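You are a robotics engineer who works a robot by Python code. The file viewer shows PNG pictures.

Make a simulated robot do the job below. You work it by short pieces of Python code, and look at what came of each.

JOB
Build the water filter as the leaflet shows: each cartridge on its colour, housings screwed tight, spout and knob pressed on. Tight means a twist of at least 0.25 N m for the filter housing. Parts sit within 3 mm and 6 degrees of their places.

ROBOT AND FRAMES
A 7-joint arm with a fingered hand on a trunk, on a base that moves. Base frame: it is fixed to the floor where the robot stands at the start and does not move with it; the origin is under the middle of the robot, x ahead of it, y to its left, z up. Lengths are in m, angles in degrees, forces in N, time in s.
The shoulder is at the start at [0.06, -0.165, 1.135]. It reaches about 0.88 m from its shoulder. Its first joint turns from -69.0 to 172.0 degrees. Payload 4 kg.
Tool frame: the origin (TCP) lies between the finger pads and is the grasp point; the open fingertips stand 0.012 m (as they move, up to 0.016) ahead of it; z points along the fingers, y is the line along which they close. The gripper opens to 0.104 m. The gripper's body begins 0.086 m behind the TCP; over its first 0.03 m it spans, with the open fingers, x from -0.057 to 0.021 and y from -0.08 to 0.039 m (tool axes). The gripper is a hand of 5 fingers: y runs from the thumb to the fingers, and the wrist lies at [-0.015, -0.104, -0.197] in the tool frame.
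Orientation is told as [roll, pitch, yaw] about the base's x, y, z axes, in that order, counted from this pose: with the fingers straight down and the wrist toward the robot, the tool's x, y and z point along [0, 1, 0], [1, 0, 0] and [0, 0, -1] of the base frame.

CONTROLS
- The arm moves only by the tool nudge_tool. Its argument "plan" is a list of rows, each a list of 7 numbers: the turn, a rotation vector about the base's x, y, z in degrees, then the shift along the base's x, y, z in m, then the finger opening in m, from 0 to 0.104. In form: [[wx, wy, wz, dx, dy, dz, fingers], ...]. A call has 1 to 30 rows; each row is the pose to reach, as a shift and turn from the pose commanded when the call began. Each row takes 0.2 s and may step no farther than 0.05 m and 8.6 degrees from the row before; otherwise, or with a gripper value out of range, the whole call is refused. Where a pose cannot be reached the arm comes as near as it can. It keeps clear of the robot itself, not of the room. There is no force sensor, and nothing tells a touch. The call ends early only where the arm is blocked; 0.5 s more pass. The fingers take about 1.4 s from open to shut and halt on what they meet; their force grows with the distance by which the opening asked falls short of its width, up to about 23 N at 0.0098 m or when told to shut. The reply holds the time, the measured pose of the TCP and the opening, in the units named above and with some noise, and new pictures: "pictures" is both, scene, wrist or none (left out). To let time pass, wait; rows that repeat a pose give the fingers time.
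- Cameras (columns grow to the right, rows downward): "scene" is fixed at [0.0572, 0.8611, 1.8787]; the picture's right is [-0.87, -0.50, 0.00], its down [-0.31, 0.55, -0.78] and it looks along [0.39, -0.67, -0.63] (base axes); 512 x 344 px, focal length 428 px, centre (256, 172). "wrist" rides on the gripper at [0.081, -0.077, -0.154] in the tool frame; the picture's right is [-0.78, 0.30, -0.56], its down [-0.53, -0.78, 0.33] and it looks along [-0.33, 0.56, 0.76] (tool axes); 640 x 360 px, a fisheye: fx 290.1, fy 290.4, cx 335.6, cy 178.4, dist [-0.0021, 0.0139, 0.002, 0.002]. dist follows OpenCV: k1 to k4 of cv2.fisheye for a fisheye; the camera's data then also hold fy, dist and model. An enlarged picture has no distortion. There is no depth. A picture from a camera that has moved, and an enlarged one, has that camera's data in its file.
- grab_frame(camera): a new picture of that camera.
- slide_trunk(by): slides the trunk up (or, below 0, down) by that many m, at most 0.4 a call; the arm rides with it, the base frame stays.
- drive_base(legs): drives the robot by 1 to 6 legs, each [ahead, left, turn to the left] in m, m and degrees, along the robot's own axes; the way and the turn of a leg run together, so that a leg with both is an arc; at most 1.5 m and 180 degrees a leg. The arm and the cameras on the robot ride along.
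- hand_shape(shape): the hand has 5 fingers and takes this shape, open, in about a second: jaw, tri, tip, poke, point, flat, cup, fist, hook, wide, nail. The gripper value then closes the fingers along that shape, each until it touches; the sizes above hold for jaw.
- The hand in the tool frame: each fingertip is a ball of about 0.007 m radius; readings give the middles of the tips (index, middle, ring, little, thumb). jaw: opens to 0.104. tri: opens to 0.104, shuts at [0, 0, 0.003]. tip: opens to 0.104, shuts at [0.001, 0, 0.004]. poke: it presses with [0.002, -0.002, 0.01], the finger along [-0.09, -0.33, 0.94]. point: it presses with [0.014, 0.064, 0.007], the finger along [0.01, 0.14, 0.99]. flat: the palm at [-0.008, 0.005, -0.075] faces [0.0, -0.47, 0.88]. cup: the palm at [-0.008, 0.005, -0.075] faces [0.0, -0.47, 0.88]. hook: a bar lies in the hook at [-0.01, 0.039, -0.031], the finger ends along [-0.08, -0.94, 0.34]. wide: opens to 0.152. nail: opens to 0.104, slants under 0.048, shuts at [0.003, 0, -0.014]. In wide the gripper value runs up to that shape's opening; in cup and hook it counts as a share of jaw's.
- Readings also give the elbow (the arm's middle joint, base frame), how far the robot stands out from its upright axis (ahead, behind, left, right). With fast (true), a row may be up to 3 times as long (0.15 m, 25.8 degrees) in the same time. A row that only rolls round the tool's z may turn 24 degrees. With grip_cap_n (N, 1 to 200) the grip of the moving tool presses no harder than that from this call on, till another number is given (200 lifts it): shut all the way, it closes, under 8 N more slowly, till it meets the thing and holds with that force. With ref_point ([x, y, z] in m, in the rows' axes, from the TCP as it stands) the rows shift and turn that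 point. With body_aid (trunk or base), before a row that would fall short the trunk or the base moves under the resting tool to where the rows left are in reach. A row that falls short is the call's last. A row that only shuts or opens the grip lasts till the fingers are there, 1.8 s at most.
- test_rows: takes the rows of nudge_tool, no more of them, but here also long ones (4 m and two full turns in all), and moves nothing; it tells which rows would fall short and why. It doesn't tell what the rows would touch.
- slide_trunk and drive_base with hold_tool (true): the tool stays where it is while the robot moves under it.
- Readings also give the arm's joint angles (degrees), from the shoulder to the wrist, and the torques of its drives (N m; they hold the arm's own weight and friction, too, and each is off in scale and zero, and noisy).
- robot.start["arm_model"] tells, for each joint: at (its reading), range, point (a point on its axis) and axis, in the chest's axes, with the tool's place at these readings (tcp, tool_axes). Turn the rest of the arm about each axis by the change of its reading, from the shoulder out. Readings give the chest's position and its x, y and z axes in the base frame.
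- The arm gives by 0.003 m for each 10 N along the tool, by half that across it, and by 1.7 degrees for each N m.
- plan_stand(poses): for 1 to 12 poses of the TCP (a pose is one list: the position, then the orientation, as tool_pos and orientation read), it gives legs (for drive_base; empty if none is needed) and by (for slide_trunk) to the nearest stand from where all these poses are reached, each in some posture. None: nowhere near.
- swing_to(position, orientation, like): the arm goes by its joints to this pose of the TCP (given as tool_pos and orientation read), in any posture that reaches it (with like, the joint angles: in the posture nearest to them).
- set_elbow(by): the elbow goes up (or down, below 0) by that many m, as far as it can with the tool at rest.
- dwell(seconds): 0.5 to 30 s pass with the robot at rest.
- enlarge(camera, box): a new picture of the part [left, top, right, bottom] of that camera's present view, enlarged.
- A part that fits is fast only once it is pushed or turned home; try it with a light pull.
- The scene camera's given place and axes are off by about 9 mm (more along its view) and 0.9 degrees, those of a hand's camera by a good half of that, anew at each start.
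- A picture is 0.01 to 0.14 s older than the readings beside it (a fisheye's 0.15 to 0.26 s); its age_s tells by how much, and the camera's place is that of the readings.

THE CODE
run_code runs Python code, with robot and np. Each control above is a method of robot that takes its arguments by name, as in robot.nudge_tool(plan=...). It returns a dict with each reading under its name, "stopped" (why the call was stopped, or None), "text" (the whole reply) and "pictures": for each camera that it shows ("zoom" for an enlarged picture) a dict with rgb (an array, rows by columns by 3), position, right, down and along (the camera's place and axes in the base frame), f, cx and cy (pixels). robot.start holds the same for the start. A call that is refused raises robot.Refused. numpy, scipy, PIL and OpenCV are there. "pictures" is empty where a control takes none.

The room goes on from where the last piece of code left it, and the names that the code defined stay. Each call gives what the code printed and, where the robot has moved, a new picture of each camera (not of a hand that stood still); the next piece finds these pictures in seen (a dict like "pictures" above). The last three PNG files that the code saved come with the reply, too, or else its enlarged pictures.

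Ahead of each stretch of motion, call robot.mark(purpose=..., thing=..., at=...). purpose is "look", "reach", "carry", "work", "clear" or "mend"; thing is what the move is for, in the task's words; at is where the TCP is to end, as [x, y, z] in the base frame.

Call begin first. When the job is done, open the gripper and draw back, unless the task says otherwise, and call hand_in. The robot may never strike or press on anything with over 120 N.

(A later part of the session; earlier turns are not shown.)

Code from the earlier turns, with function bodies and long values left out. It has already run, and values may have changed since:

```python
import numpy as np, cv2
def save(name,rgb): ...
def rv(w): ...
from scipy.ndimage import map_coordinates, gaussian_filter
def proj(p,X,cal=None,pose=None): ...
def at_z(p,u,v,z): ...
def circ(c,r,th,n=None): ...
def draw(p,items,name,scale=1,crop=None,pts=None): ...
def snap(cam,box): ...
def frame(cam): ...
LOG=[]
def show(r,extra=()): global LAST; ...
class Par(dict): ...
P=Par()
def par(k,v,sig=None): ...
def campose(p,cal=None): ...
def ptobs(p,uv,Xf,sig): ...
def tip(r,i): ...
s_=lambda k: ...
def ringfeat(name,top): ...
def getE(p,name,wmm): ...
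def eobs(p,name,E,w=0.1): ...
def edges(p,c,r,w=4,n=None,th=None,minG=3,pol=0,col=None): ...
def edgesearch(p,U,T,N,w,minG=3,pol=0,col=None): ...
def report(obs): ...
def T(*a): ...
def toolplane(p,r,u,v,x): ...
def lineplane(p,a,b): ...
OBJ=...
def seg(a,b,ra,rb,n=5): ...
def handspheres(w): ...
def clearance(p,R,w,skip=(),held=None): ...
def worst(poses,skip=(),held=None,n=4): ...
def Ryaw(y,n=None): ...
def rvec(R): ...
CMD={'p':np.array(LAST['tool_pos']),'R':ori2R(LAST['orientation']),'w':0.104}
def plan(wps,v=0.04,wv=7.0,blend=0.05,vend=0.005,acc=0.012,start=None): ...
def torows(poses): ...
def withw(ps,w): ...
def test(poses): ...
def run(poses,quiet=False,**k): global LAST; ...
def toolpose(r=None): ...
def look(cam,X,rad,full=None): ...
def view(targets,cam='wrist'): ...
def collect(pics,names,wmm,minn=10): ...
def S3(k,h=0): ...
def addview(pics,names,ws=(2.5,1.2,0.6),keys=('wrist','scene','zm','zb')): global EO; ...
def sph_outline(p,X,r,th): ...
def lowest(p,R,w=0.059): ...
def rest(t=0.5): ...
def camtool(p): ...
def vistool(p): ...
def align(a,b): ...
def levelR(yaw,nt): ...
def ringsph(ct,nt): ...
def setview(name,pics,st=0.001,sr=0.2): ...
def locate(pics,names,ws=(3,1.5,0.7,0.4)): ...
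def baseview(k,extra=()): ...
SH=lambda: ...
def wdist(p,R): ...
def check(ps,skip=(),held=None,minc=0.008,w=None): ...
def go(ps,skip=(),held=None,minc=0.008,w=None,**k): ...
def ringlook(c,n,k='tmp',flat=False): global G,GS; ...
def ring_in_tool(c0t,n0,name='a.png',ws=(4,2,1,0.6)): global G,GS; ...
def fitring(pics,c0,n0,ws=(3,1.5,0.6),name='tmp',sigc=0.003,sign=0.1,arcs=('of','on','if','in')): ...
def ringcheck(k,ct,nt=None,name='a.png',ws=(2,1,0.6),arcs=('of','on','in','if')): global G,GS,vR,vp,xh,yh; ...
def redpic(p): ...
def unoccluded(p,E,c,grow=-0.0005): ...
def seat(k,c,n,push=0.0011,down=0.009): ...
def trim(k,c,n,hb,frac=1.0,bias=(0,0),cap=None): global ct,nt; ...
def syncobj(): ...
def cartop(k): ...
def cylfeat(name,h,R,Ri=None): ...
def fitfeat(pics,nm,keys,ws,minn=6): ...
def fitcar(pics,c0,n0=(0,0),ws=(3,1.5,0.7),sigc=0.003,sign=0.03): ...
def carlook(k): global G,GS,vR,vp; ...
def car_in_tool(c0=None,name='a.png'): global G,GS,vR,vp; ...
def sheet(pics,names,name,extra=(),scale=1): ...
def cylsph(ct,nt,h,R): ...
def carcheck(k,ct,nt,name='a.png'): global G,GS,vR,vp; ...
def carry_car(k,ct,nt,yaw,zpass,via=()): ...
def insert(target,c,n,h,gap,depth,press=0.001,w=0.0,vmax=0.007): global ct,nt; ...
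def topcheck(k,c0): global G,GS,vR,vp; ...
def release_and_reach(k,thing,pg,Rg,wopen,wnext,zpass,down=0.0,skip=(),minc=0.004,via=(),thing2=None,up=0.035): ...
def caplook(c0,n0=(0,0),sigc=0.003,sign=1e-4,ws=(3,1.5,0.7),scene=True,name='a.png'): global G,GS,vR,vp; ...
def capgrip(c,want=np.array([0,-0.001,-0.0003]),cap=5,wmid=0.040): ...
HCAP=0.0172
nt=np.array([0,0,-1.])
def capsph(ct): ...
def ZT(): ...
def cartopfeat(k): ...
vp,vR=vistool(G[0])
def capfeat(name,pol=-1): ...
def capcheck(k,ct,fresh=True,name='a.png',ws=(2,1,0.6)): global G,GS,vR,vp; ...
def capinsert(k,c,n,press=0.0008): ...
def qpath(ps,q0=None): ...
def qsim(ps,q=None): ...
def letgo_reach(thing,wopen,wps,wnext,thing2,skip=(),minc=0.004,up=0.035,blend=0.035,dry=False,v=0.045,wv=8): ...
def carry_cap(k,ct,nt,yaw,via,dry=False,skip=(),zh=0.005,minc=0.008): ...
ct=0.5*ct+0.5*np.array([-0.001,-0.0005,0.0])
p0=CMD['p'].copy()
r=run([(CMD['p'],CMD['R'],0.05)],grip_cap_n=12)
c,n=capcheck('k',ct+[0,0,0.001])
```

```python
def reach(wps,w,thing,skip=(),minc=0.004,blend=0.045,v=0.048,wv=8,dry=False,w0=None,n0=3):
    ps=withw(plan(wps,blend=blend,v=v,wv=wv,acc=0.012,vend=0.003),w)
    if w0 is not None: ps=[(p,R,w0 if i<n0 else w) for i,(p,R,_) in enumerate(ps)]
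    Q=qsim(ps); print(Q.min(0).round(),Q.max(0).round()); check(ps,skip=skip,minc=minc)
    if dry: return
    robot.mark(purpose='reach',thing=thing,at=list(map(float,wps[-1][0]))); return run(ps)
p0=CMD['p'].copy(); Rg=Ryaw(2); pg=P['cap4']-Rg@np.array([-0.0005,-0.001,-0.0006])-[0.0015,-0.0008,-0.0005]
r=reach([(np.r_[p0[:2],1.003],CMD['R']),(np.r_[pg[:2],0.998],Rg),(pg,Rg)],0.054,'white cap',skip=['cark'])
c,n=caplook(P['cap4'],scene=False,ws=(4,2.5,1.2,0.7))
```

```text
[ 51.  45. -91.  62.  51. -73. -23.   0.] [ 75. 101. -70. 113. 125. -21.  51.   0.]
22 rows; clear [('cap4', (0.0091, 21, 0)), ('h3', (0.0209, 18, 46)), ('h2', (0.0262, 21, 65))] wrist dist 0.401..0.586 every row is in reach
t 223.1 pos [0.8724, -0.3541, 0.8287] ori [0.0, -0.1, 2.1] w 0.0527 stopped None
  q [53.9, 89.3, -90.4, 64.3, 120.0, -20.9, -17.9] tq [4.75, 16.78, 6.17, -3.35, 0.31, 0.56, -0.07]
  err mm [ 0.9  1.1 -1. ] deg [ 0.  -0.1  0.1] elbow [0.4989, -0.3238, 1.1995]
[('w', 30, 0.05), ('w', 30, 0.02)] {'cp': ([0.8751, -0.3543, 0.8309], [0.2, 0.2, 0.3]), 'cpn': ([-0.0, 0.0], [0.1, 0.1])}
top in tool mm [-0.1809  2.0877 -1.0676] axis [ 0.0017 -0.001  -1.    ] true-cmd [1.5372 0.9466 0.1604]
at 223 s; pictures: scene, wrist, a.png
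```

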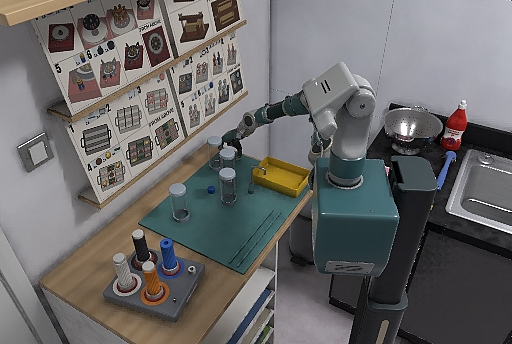

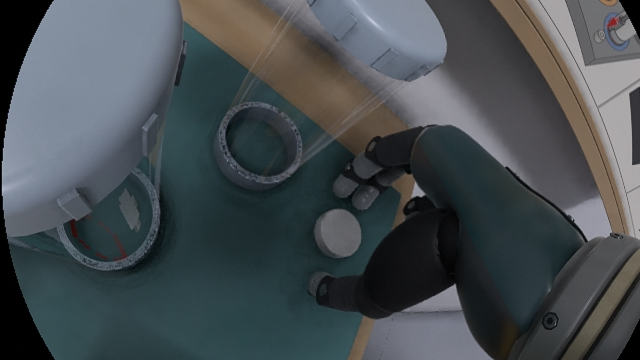

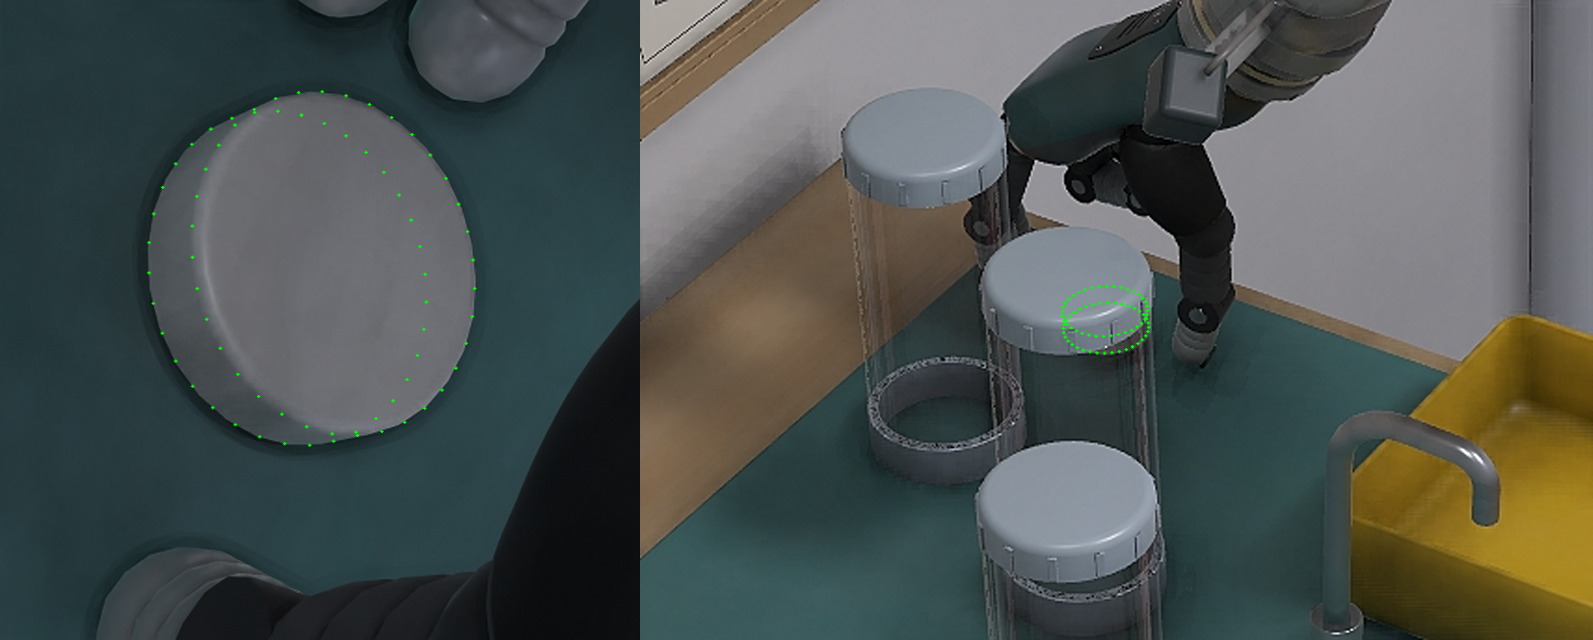

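```python
VS4=view([([0.8988,-0.2795,0.82],0.04),([0.809,-0.232,0.82],0.04),([0.8988,-0.2795,0.94],0.04)])
save('b.png',np.hstack([cv2.resize(p['rgb'],(640,640)) for p in VS4[:3]]))
r=capgrip(c,want=np.array([-0.0005,-0.0005,-0.0003]))
c,n=caplook(c,sign=0.03,scene=False,name='c.png')
assert 0.02<r['width']<0.03
ct=vR.T@(c-vp); ct=0.5*ct+0.5*np.array([-0.0012,-0.0003,0.0003]); p0=CMD['p'].copy(); del OBJ['cap4']
r=carry_cap('b',ct,nt,30,[(np.r_[p0[:2],1.01],CMD['R'])])
print(r['fingertips'])
c,n=capcheck('b',ct)
```

```text
trim mm [2.5735 0.4219 0.7655]
t 225.8 pos [0.8746, -0.3539, 0.8306] ori [0.0, -0.1, 2.1] w 0.0244 stopped None
  q [54.0, 89.0, -90.2, 63.8, 119.8, -21.3, -17.9] tq [4.79, 16.72, 6.17, -2.86, 0.19, 0.51, -0.06]
  err mm [0.5 0.8 0.1] deg [ 0.  -0.1  0.1] elbow [0.5008, -0.3228, 1.1952]
[[0.009, 0.0192, 0.0046], [-0.0081, 0.02, 0.0044], [-0.0253, -0.007, -0.0602], [-0.0357, -0.0086, -0.0664], [-0.0001, -0.022, 0.0034]]
[('w', 7, 0.03), ('w', 19, 0.03)] {'cp': ([0.876, -0.3565, 0.8301], [0.7, 0.5, 1.4]), 'cpn': ([0.0113, -0.0054], [24.4, 20.8])}
top in tool mm [-0.6936  0.3317  0.7352] axis [-0.0046  0.0091 -0.9999] true-cmd [ 1.567  -1.1107  0.3626]
[ 53.  47. -89.  62.  44. -86. -21.   0.] [ 69. 103. -60. 127. 123. -22.  65.   0.]
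25 rows; clear [('h3', (0.0204, 0, 46)), ('h2', (0.0348, 0, 65)), ('cark', (0.0455, 24, 11))] wrist dist 0.333..0.582 every row is in reach
t 232.1 pos [0.7149, 0.2404, 0.9752] ori [0.1, 0.1, 30.1] w 0.0002 stopped None
  q [71.5, 47.3, -76.0, 121.5, 45.4, -81.8, 67.2] tq [10.42, 2.49, 7.33, 1.71, -0.75, 0.37, -0.07]
  err mm [ 0.1 -0.   0.2] deg [0.18 0.26 0.1 ] elbow [0.6487, -0.1407, 1.1405]
[[0.0079, 0.0021, 0.0037], [-0.0083, 0.0022, 0.0035], [-0.0247, -0.0048, -0.0638], [-0.0371, -0.006, -0.0683], [-0.0001, -0.0053, 0.0031]]
{'v90': (12, 0.044)}
v90 [-0.0005 -0.0008  0.0003 -0.0011  0.0002  0.0008] [0.0003 0.0004 0.0002 0.0013 0.0012 0.0004]
[('w', 11, 0.18), ('wb', 27, 0.02), ('sb', 26, np.float64(0.14))] {'cp': ([0.7172, 0.2385, 0.9762], [0.9, 0.4, 1.6]), 'cpn': ([-0.0038, 0.0013], [35.7, 38.8]), 'Tb': ([0.7168, 0.2383, 0.9532], [0.1, 0.1, 0.3])}
plug offset mm [0.5105 0.1178 5.7437] top offset [ 0.4445  0.1408 22.9435] cartridge top vs socket [ 0.0339 -0.4516] in tool [-2.1046  0.7329 -0.2697] true-cmd [ 0.7762 -0.4715  0.8389]
at 232 s; pictures: scene, wrist, b.png, c.png, a.png
```

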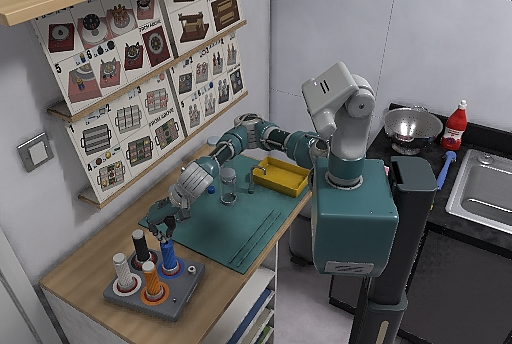

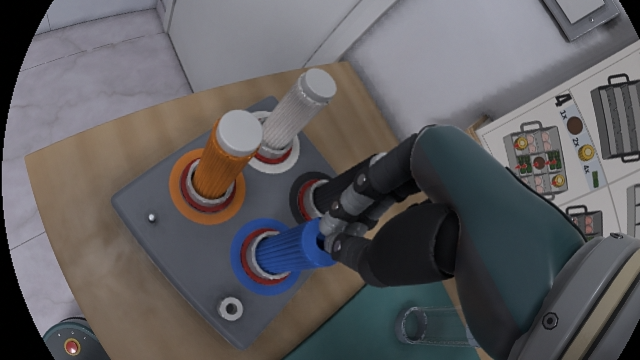

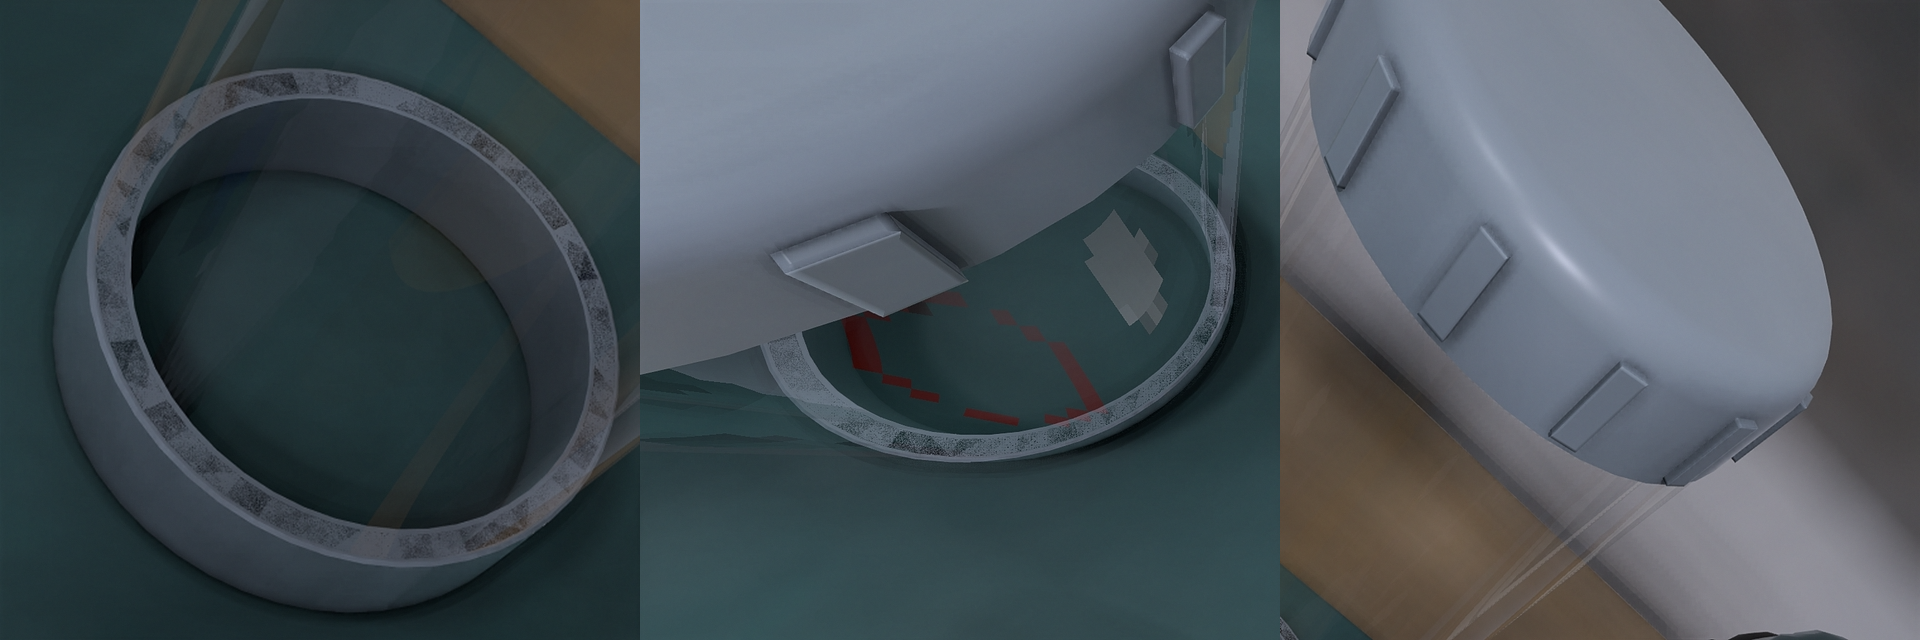

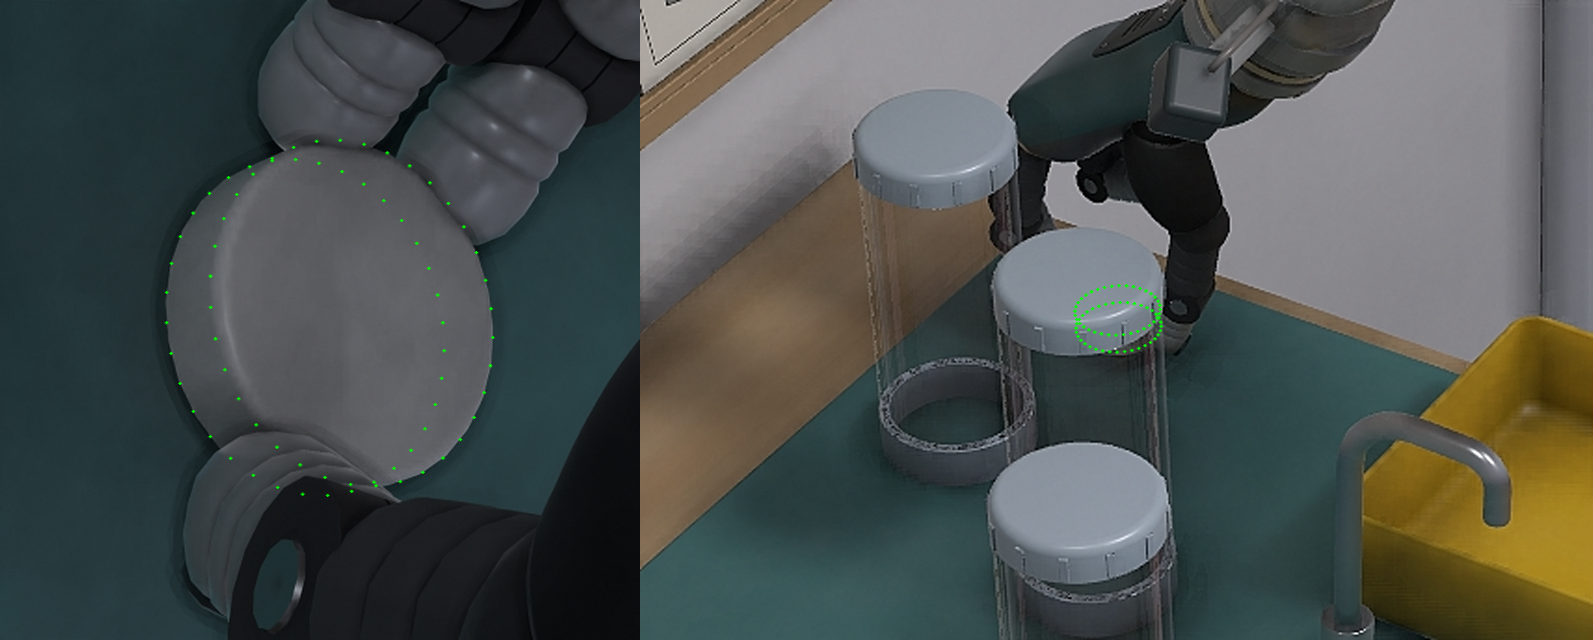

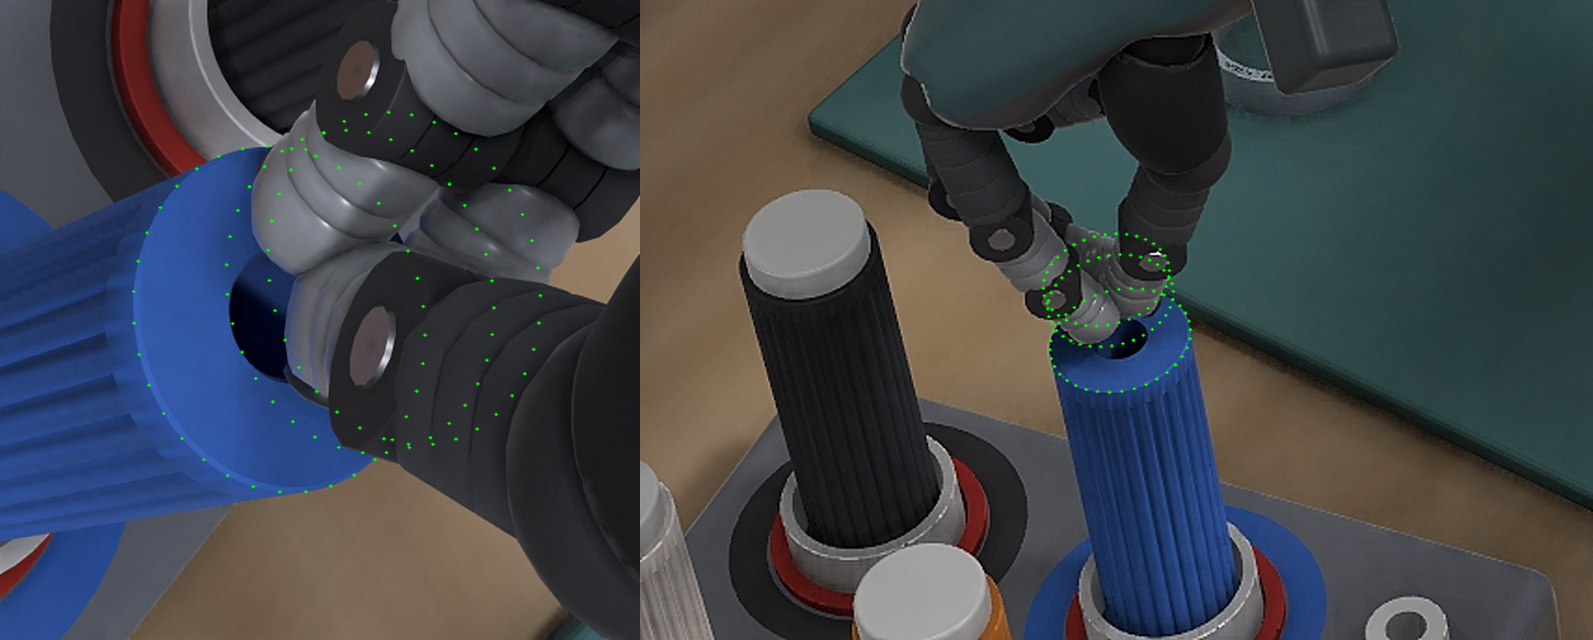

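```python
full=frame('scene')
A=snap('scene',[170,110,320,211]); B=snap('scene',[130,170,290,277]); C=snap('scene',[185,125,270,182])
up=lambda p,s=1.85: cv2.resize(p['rgb'],None,fx=s,fy=s,interpolation=cv2.INTER_CUBIC)
save('a.png',np.vstack([np.hstack([up(A),up(B)]),np.hstack([up(C),up(full)])]))
```

```text
at 232 s; pictures: a.png
```

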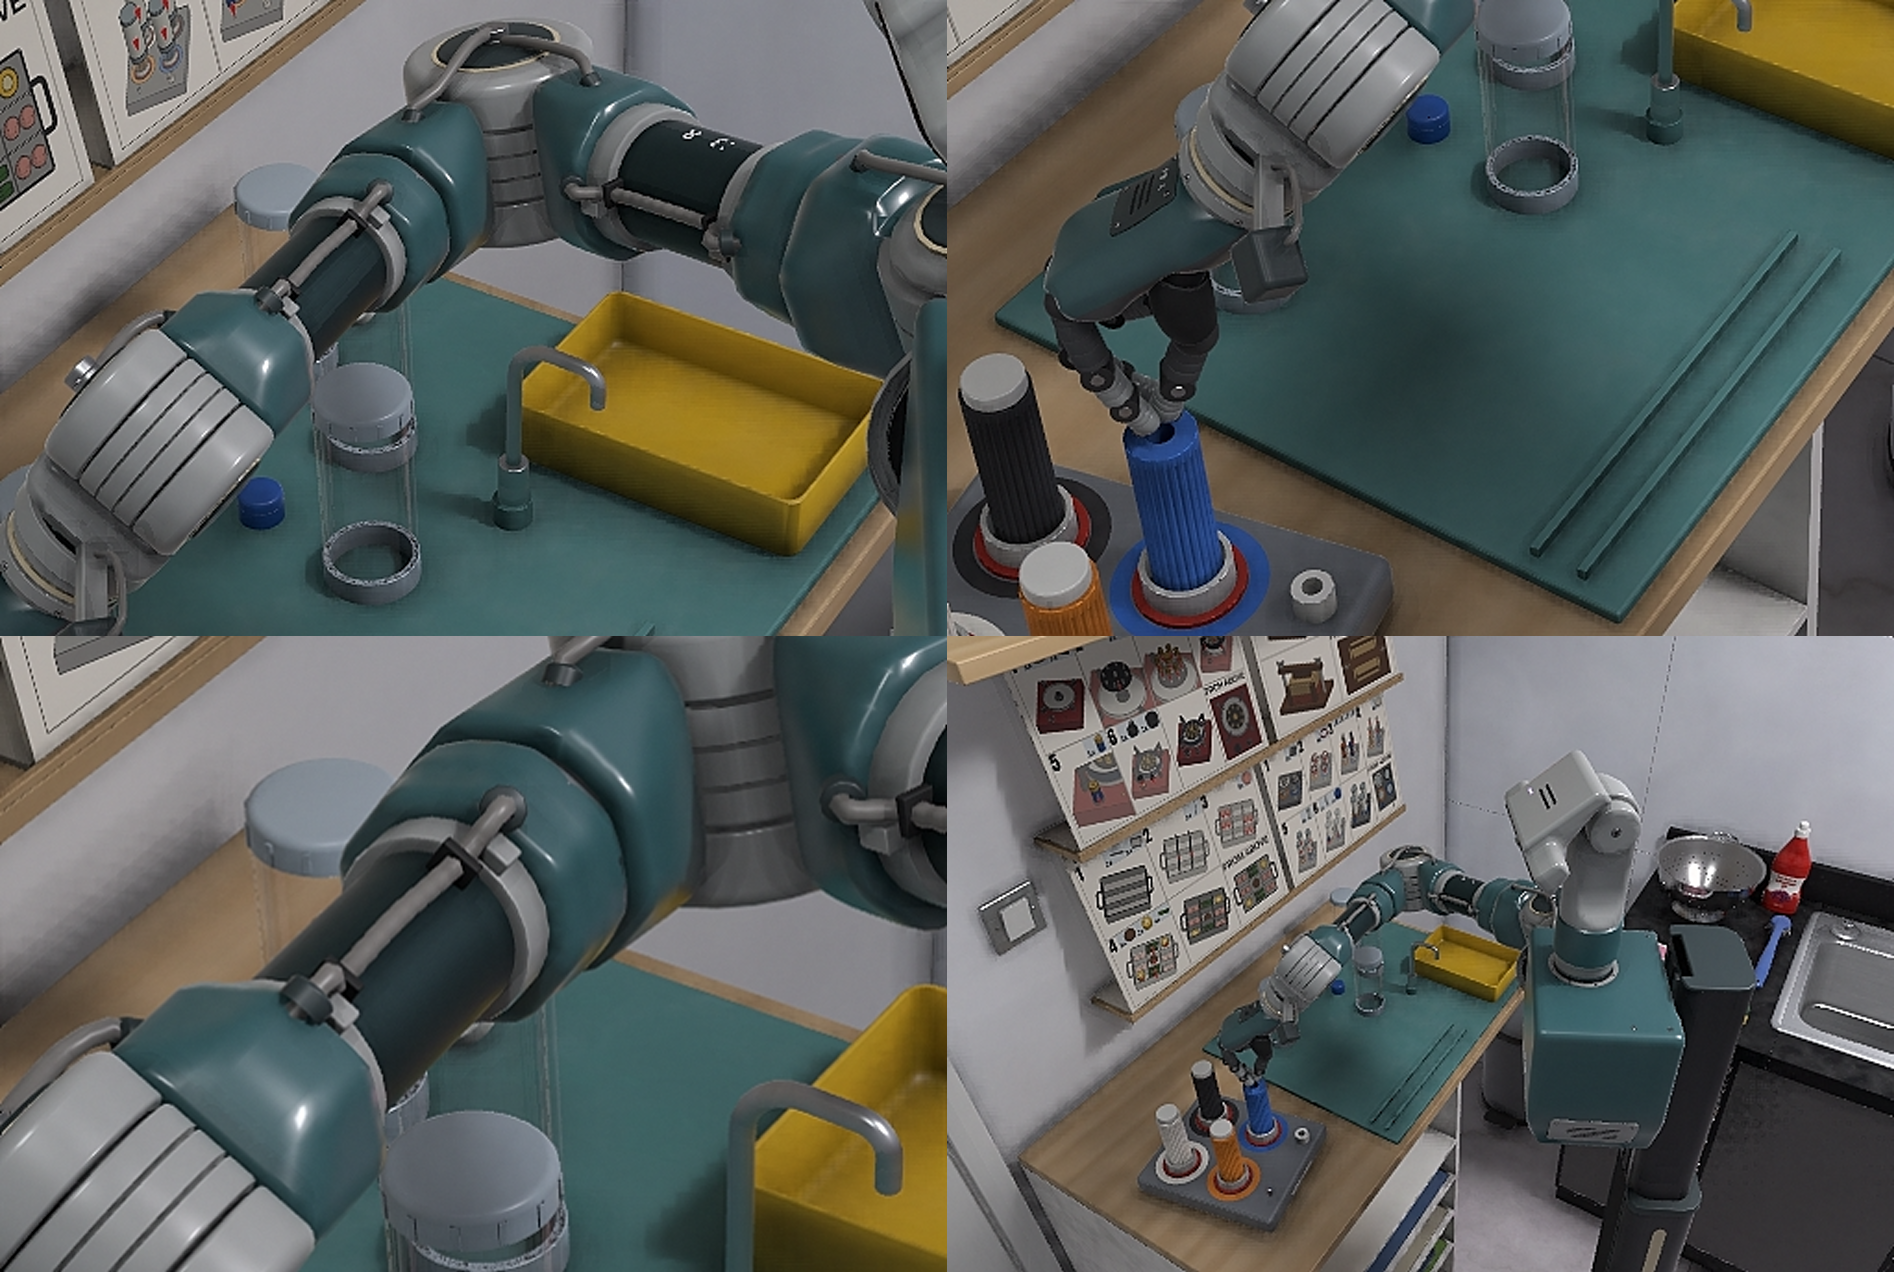

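```python
print(at_z(C,257,218,0.821),at_z(C,257,218,0.8125))
print(proj(C,np.array([[0.875,-0.355,0.821]])))
im=draw(C,[([0.875,-0.355,0.821],0.016)],None,scale=5,crop=(210,170,330,260)); save('a.png',im)
print([ (l['time_s'],l['width']) for l in LOG[-5:]])
```

```text
[ 0.8729 -0.3278  0.821 ] [ 0.8794 -0.3372  0.8125]
[[275.5185 196.4611]]
[(217.5, 0.0498), (223.1, 0.0527), (224.3, 0.04), (225.8, 0.0244), (232.1, 0.0002)]
at 232 s; pictures: a.png
```

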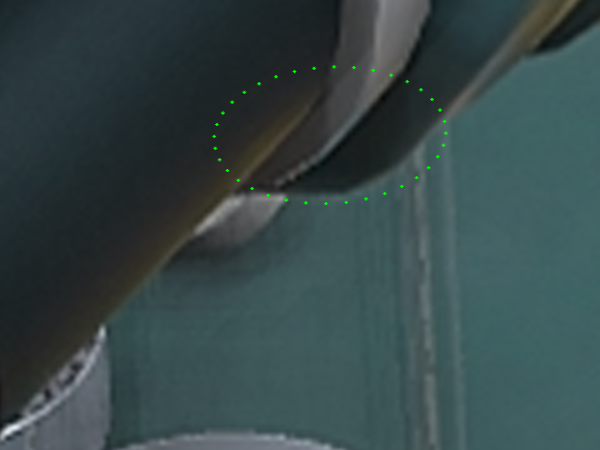

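```python
p0=CMD['p'].copy(); Rg=Ryaw(0); pg=np.array([0.878,-0.353,0.872])
wps=[(np.r_[p0[:2],1.005]+[0.01,-0.04,0],CMD['R']),(np.r_[pg[:2],1.0],Rg),(pg,Rg)]
ps=withw(plan(wps,blend=0.045,v=0.048,wv=8,acc=0.012,vend=0.005),0.054)
ps=[(p,R,0.0 if i<1 else w) for i,(p,R,w) in enumerate(ps)]
Q=qsim(ps); print(Q.min(0).round(),Q.max(0).round()); check(ps,skip=[],minc=0.004)
robot.mark(purpose='mend',thing='white cap',at=list(map(float,pg)))
r=run(ps,grip_cap_n=12)
G=view([([0.885,-0.345,0.822],0.035)]); GS=look('scene',[0.885,-0.345,0.822],0.03)
sheet(G+[GS],[],'a.png')
```

```text
[ 56.  50. -87.  66.  47. -81.  -9.   0.] [ 74. 102. -72. 127. 110. -26.  66.   0.]
20 rows; clear [('carb', (0.0173, 0, 0)), ('h3', (0.0218, 19, 46)), ('ledge', (0.0332, 15, 14))] wrist dist 0.332..0.574 every row is in reach
t 237.0 pos [0.8787, -0.3532, 0.8716] ori [0.1, 0.0, 0.2] w 0.0541 stopped None
  q [56.1, 92.4, -85.5, 68.1, 106.3, -26.3, -5.0] tq [4.77, 16.43, 7.01, -2.28, 0.03, 0.57, 0.0]
  err mm [ 0.7 -0.2 -0.4] deg [0.1 0.  0.2] elbow [0.4825, -0.3299, 1.211]
at 237 s; pictures: scene, wrist, a.png
```

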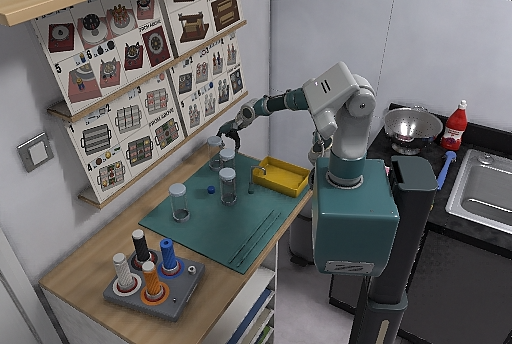

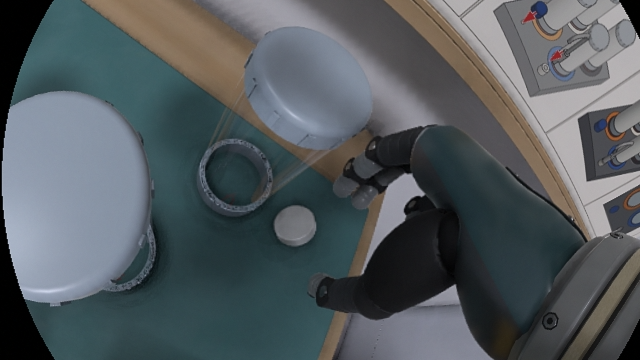

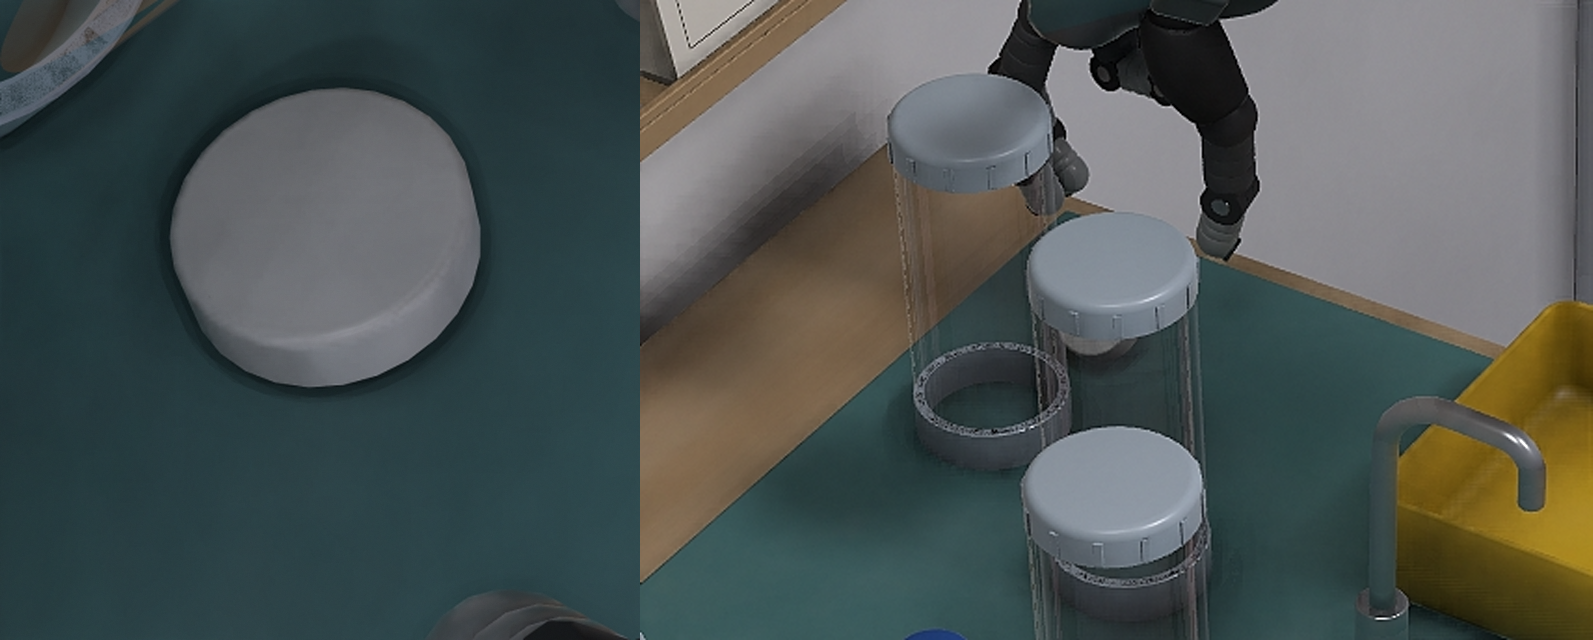

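```python
from scipy.optimize import least_squares as LSQ
from scipy.spatial import ConvexHull
def contour(p,seed,thr,ch=0):
    g=gaussian_filter(p['rgb'][...,ch].astype(np.float32),1.0); m=(g>thr).astype(np.uint8)
    n_,lab=cv2.connectedComponents(m); m=(lab==lab[seed[1],seed[0]]).astype(np.uint8)
    cs,_=cv2.findContours(m,cv2.RETR_EXTERNAL,cv2.CHAIN_APPROX_NONE); return max(cs,key=len)[:,0].astype(float)
def hulld(U,E):
    eq=ConvexHull(U).equations; return (E@eq[:,:2].T+eq[:,2]).max(1)
TH=np.linspace(0,2*np.pi,48,endpoint=False)
def cappts(c,n):
    ax=rv([-n[1],n[0],0])[:,2]; Rc=s_('Rcap'); t=s_('tcap')
    return np.vstack([circ(c-ax*h,r,TH,n) for h,r in((0,Rc-0.001),(0.0003,Rc-0.0003),(0.001,Rc),(t-0.001,Rc),(t-0.0003,Rc-0.0003),(t,Rc-0.001))])
pw=G[0]; print(pw['rgb'][230,320],pw['rgb'][230,520],pw['rgb'][370,320],pw['rgb'][300,190])
E=contour(pw,(320,230),62)[::6]
for n0 in [(0.4,0.4),(0.6,0),(0,-0.6),(0.4,-0.4),(-0.4,0.4),(0,0)]:
    f=lambda x:hulld(proj(pw,cappts(x[:3],x[3:])),E)+0.5
    s=LSQ(f,np.r_[at_z(pw,325,220,0.828),n0],x_scale=[1e-3]*3+[0.05]*2)
    print(n0,s.x.round(4),'tilt',np.degrees(np.hypot(*s.x[3:])).round(1),'az',np.degrees(np.arctan2(s.x[4],s.x[3])).round(0),'rms',np.sqrt(np.mean(s.fun**2)).round(2),'low',cappts(s.x[:3],s.x[3:])[:,2].min().round(4))
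```

```text
[111 113 118] [40 61 65] [106 110 116] [61 69 72]
(0.4, 0.4) [ 0.8915 -0.3382  0.8263  0.0061  0.6891] tilt 39.5 az 89.0 rms 1.14 low 0.8096
(0.6, 0) [ 0.8915 -0.3382  0.8263  0.0061  0.6891] tilt 39.5 az 89.0 rms 1.14 low 0.8096
(0, -0.6) [ 0.8909 -0.3412  0.8242 -0.3565  0.1778] tilt 22.8 az 153.0 rms 2.83 low 0.8102
(0.4, -0.4) [ 0.8916 -0.3416  0.8239 -0.2494  0.1389] tilt 16.4 az 151.0 rms 2.74 low 0.8112
(-0.4, 0.4) [ 0.8907 -0.3405  0.8246 -0.3303  0.362 ] tilt 28.1 az 132.0 rms 2.95 low 0.8097
(0, 0) [ 0.8915 -0.3416  0.8239 -0.263   0.1451] tilt 17.2 az 151.0 rms 2.74 low 0.8111
at 237 s; pictures: none, as the robot has not moved
```

```python
def hulledges(p,X,w,minG=2,pol=-1,n=70):
    U=proj(p,X); h=ConvexHull(U); V=U[h.vertices]; V=np.vstack([V,V[:1]]); s=np.r_[0,np.cumsum(np.linalg.norm(np.diff(V,axis=0),axis=1))]
    ss=np.linspace(0,s[-1],n,endpoint=False); g=lambda t:np.c_[np.interp(t%s[-1],s,V[:,0]),np.interp(t%s[-1],s,V[:,1])]
    Q=g(ss); Tn=g(ss+s[-1]/200)-g(ss-s[-1]/200); Tn/=np.linalg.norm(Tn,axis=1)[:,None]; N=np.c_[Tn[:,1],-Tn[:,0]]; N*=np.sign(((Q-V.mean(0))*N).sum(1))[:,None]
    return edgesearch(p,Q,Tn,N,w,minG,pol)
def fithull(pics,ptsf,x0,sig,ws=(2,1,0.6),pol=-1,extra=None,masks=None,quiet=False):
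    x=np.array(x0,float); x0=x.copy(); sig=np.array(sig,float)
    for w in ws:
        X=ptsf(x); cen=X.mean(0); D=[]
        for i,p in enumerate(pics):
            sc=p['f']/np.linalg.norm(cen-campose(p)[0]); E=unoccluded(p,hulledges(p,X,max(1.5,w*1e-3*sc),pol=pol,minG=1.5),cen)
            if masks and masks[i] is not None: E=E[masks[i](E)]
            D.append((p,E,max(0.5,0.0001*sc)))
        def f(x):
            X=ptsf(x); r=[hulld(proj(p,X),E)/s*0.5 for p,E,s in D if len(E)]
            return np.concatenate(r+[(x-x0)/sig]+([extra(x)] if extra else []))
        s=LSQ(f,x,x_scale=sig,loss='cauchy',f_scale=1.0); x=s.x
    sd=np.sqrt(np.diag(np.linalg.inv(s.jac.T@s.jac)))
    if not quiet: print('fit',x.round(4),'sd',(sd*1000).round(1),[(len(E),round(float(np.median(abs(hulld(proj(p,ptsf(x)),E)))),2)) for p,E,_ in D if len(E)])
    return x,D
def hullsheet(pics,X,name='a.png',D=None):
    ims=[]
    for i,p in enumerate(pics):
        sc=1 if p['cam']=='wrist' else 640/344; im=cv2.resize(p['rgb'],None,fx=sc,fy=sc,interpolation=cv2.INTER_CUBIC)
        for u in (proj(p,X)+.5)*sc-.5: cv2.circle(im,tuple(np.round(u*8).astype(int)),6,(0,255,0),-1,cv2.LINE_AA,3)
        if D and i<len(D):
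            for u in (D[i][1]+.5)*sc-.5: cv2.circle(im,tuple(np.round(u*8).astype(int)),10,(255,0,255),-1,cv2.LINE_AA,3)
        ims.append(im)
    h=min(i.shape[0] for i in ims); ims=[i[:h] for i in ims]
    if sum(i.shape[1] for i in ims)>1920: ims=[i[:,(i.shape[1]-640)//2:][:,:640] for i in ims]
    save(name,np.hstack(ims[:3]))
cf=lambda x:cappts(x[:3],x[3:])
x,D=fithull([pw],cf,[0.8915,-0.3382,0.8275,0.006,0.689],[0.003]*3+[0.1]*2,extra=lambda x:np.array([(cf(x)[:,2].min()-0.8128)/0.001]))
print(np.degrees(np.hypot(*x[3:])),cf(x)[:,2].min())
hullsheet([pw,GS],cf(x)[np.r_[0:48,240:288]],D=D)
```

```text
fit [ 0.891  -0.3376  0.8278  0.044   0.6881] sd [ 0.2  0.2  0.5 15.7 14.9] [(70, 0.38)]
39.506121049045255 0.8111557374903517
at 237 s; pictures: a.png
```

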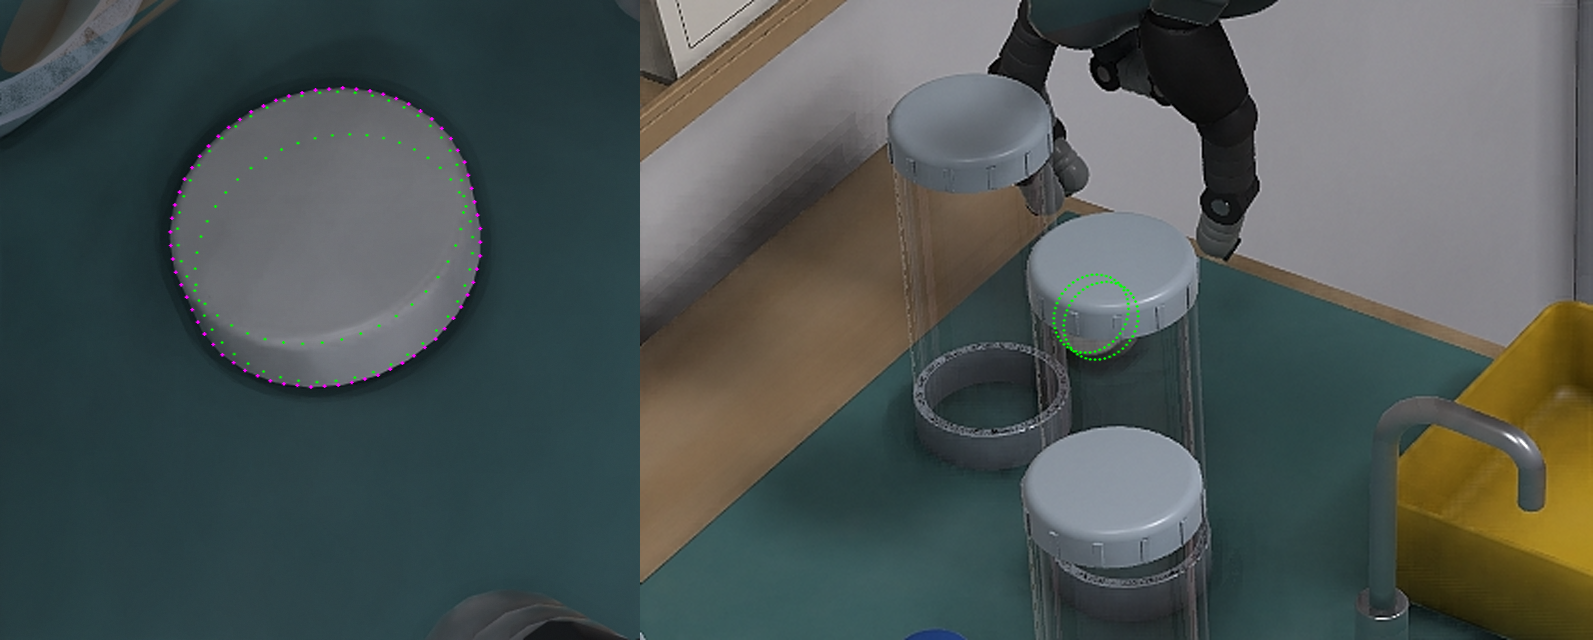

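```python
xc=x.copy(); axc=rv([-xc[4],xc[3],0])[:,2]; cm=xc[:3]-axc*0.00435+[0,0,0.0007]
robot.mark(purpose='mend',thing='white cap',at=list(map(float,cm+[0,0,0.003])))
r=robot.hand_shape(shape='tip'); show(r); print(r['fingertips']); CMD['w']=0.104
yawc=np.degrees(np.arctan2(xc[4],xc[3]))-90
def lean(yaw,phi):  # hand leans to its little-finger side by phi, about the closing line
    R=Ryaw(yaw); return rv(R[:,1]*np.radians(phi))@R
Rg=lean(yawc,5); print(Rg[:,2]); BALL=np.array([0.0005,-0.001,0.0035])
pg=cm-Rg@BALL-[0.0015,-0.0003,0.0003]
ps=withw(plan([(pg+[0,-0.002,0.022],Rg),(pg,Rg)],blend=0.015,v=0.02,acc=0.008,vend=0.003),0.054)
check(ps,minc=0.004); print(worst([(pg,Rg,0.032)]))
nt=Rg.T@axc; Rp=levelR(20,nt); print(nt,Rp)
```

```text
t 237.9 pos [0.8787, -0.3532, 0.8718] ori [0.1, -0.1, 0.2] w 0.0994 stopped None
  q [56.1, 92.4, -85.5, 68.1, 106.4, -26.3, -5.0] tq [4.55, 16.0, 6.77, -2.48, 0.16, 0.59, -0.05]
[[0.0005, 0.059, 0.0019], [-0.0096, -0.0035, -0.0423], [-0.0246, -0.0073, -0.0548], [-0.0365, -0.0093, -0.0619], [-0.0003, -0.0591, 0.0017]]
[ 0.0056  0.087  -0.9962]
6 rows; clear [('h3', (0.0165, 5, 47)), ('h2', (0.0292, 5, 65)), ('ledge', (0.0397, 1, 19))] wrist dist 0.576..0.593 every row is in reach
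[('h3', (0.0165, 0, 47)), ('h2', (0.0292, 0, 65)), ('ledge', (0.0493, 0, 46)), ('spout', (0.0977, 0, 65))]
[ 0.701   0.     -0.7132] [[-0.2439  0.9397 -0.2398]
 [ 0.6702  0.342   0.6587]
 [ 0.701   0.     -0.7132]]
at 238 s; pictures: scene, wrist
```

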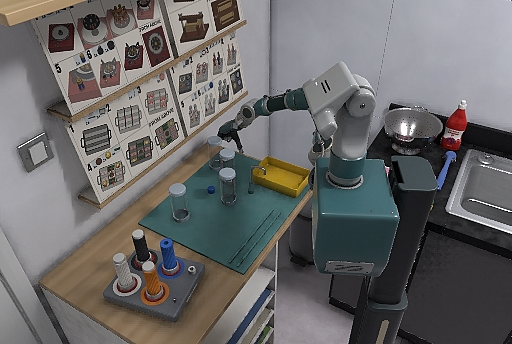

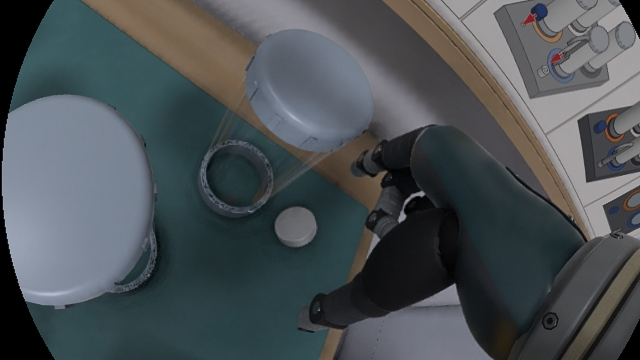

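```python
L1=snap('wrist',[470,0,640,170]); L2=snap('wrist',[560,90,640,240])
save('a.png',np.hstack([cv2.resize(L1['rgb'],(900,900)),cv2.resize(L2['rgb'],(int(900*L2['rgb'].shape[1]/L2['rgb'].shape[0]),900))]))
ctt=Rg.T@(xc[:3]+[0,0,0.0007]-(cm-Rg@BALL)); print(ctt)
for yw in (0,15,30):
    Rp=levelR(yw,nt); ph=np.r_[P['Sb'],ZT()+0.005+HCAP]-Rp@ctt
    ps2=withw(plan([(np.r_[pg[:2],1.01],Rg),(np.array([0.78,0.0,1.02]),rv(rvec(Rp@Rg.T)*0.7)@Rg),(ph+[0,0,0.03],Rp),(ph,Rp)],start=(pg,Rg),blend=0.035,v=0.044,wv=7,acc=0.009,vend=0.003),0.03)
    Q=qsim(ps+ps2); print(yw,len(ps2),Q.min(0).round(),Q.max(0).round(),Q[-1].round(),worst(ps2,skip=['carb'],n=3)); print(robot.test_rows(plan=torows((ps+ps2)[::-1][::2][::-1]))['text'][:200])
```

```text
[ 0.0035 -0.001   0.0004]
0 25 [ 45.  62. -86.  59.  23. -57. -15.   0.] [ 56. 105. -62. 132. 124. -23. 117.   0.] [ 45.  62. -62. 130.  23. -56. 116.   0.] [('h3', (0.0165, 0, 47)), ('ledge', (0.0303, 3, 14)), ('h2', (0.0377, 0, 65))]
every row is in reach
fingertips at the last pose, as now bent (base frame): [[0.778, 0.238, 0.973], [0.714, 0.199, 0.997], [0.712, 0.179, 0.995], [0.71, 0.167, 0.992], [0.66, 0.237, 0.972]]
15 25 [ 46.  66. -86.  59.  42. -45. -15.   0.] [ 57. 103. -63. 126. 124. -23.  93.   0.] [ 48.  66. -63. 123.  42. -39.  93.   0.] [('h3', (0.0165, 0, 47)), ('ledge', (0.0303, 3, 14)), ('h2', (0.0377, 0, 65))]
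every row is in reach
fingertips at the last pose, as now bent (base frame): [[0.776, 0.253, 0.973], [0.724, 0.199, 0.997], [0.727, 0.18, 0.995], [0.729, 0.167, 0.992], [0.662, 0.222, 0.972]]
30 25 [ 46.  66. -86.  59.  75. -46. -15.   0.] [ 59. 101. -65. 117. 124. -23.  56.   0.] [ 54.  66. -68. 115.  75. -31.  56.   0.] [('h3', (0.0165, 0, 47)), ('ledge', (0.0303, 3, 14)), ('cark', (0.0333, 24, 13))]
every row is in reach
fingertips at the last pose, as now bent (base frame): [[0.77, 0.268, 0.973], [0.734, 0.203, 0.997], [0.742, 0.184, 0.995], [0.747, 0.172, 0.992], [0.668, 0.208, 0.972]]
at 238 s; pictures: scene, wrist, a.png
```

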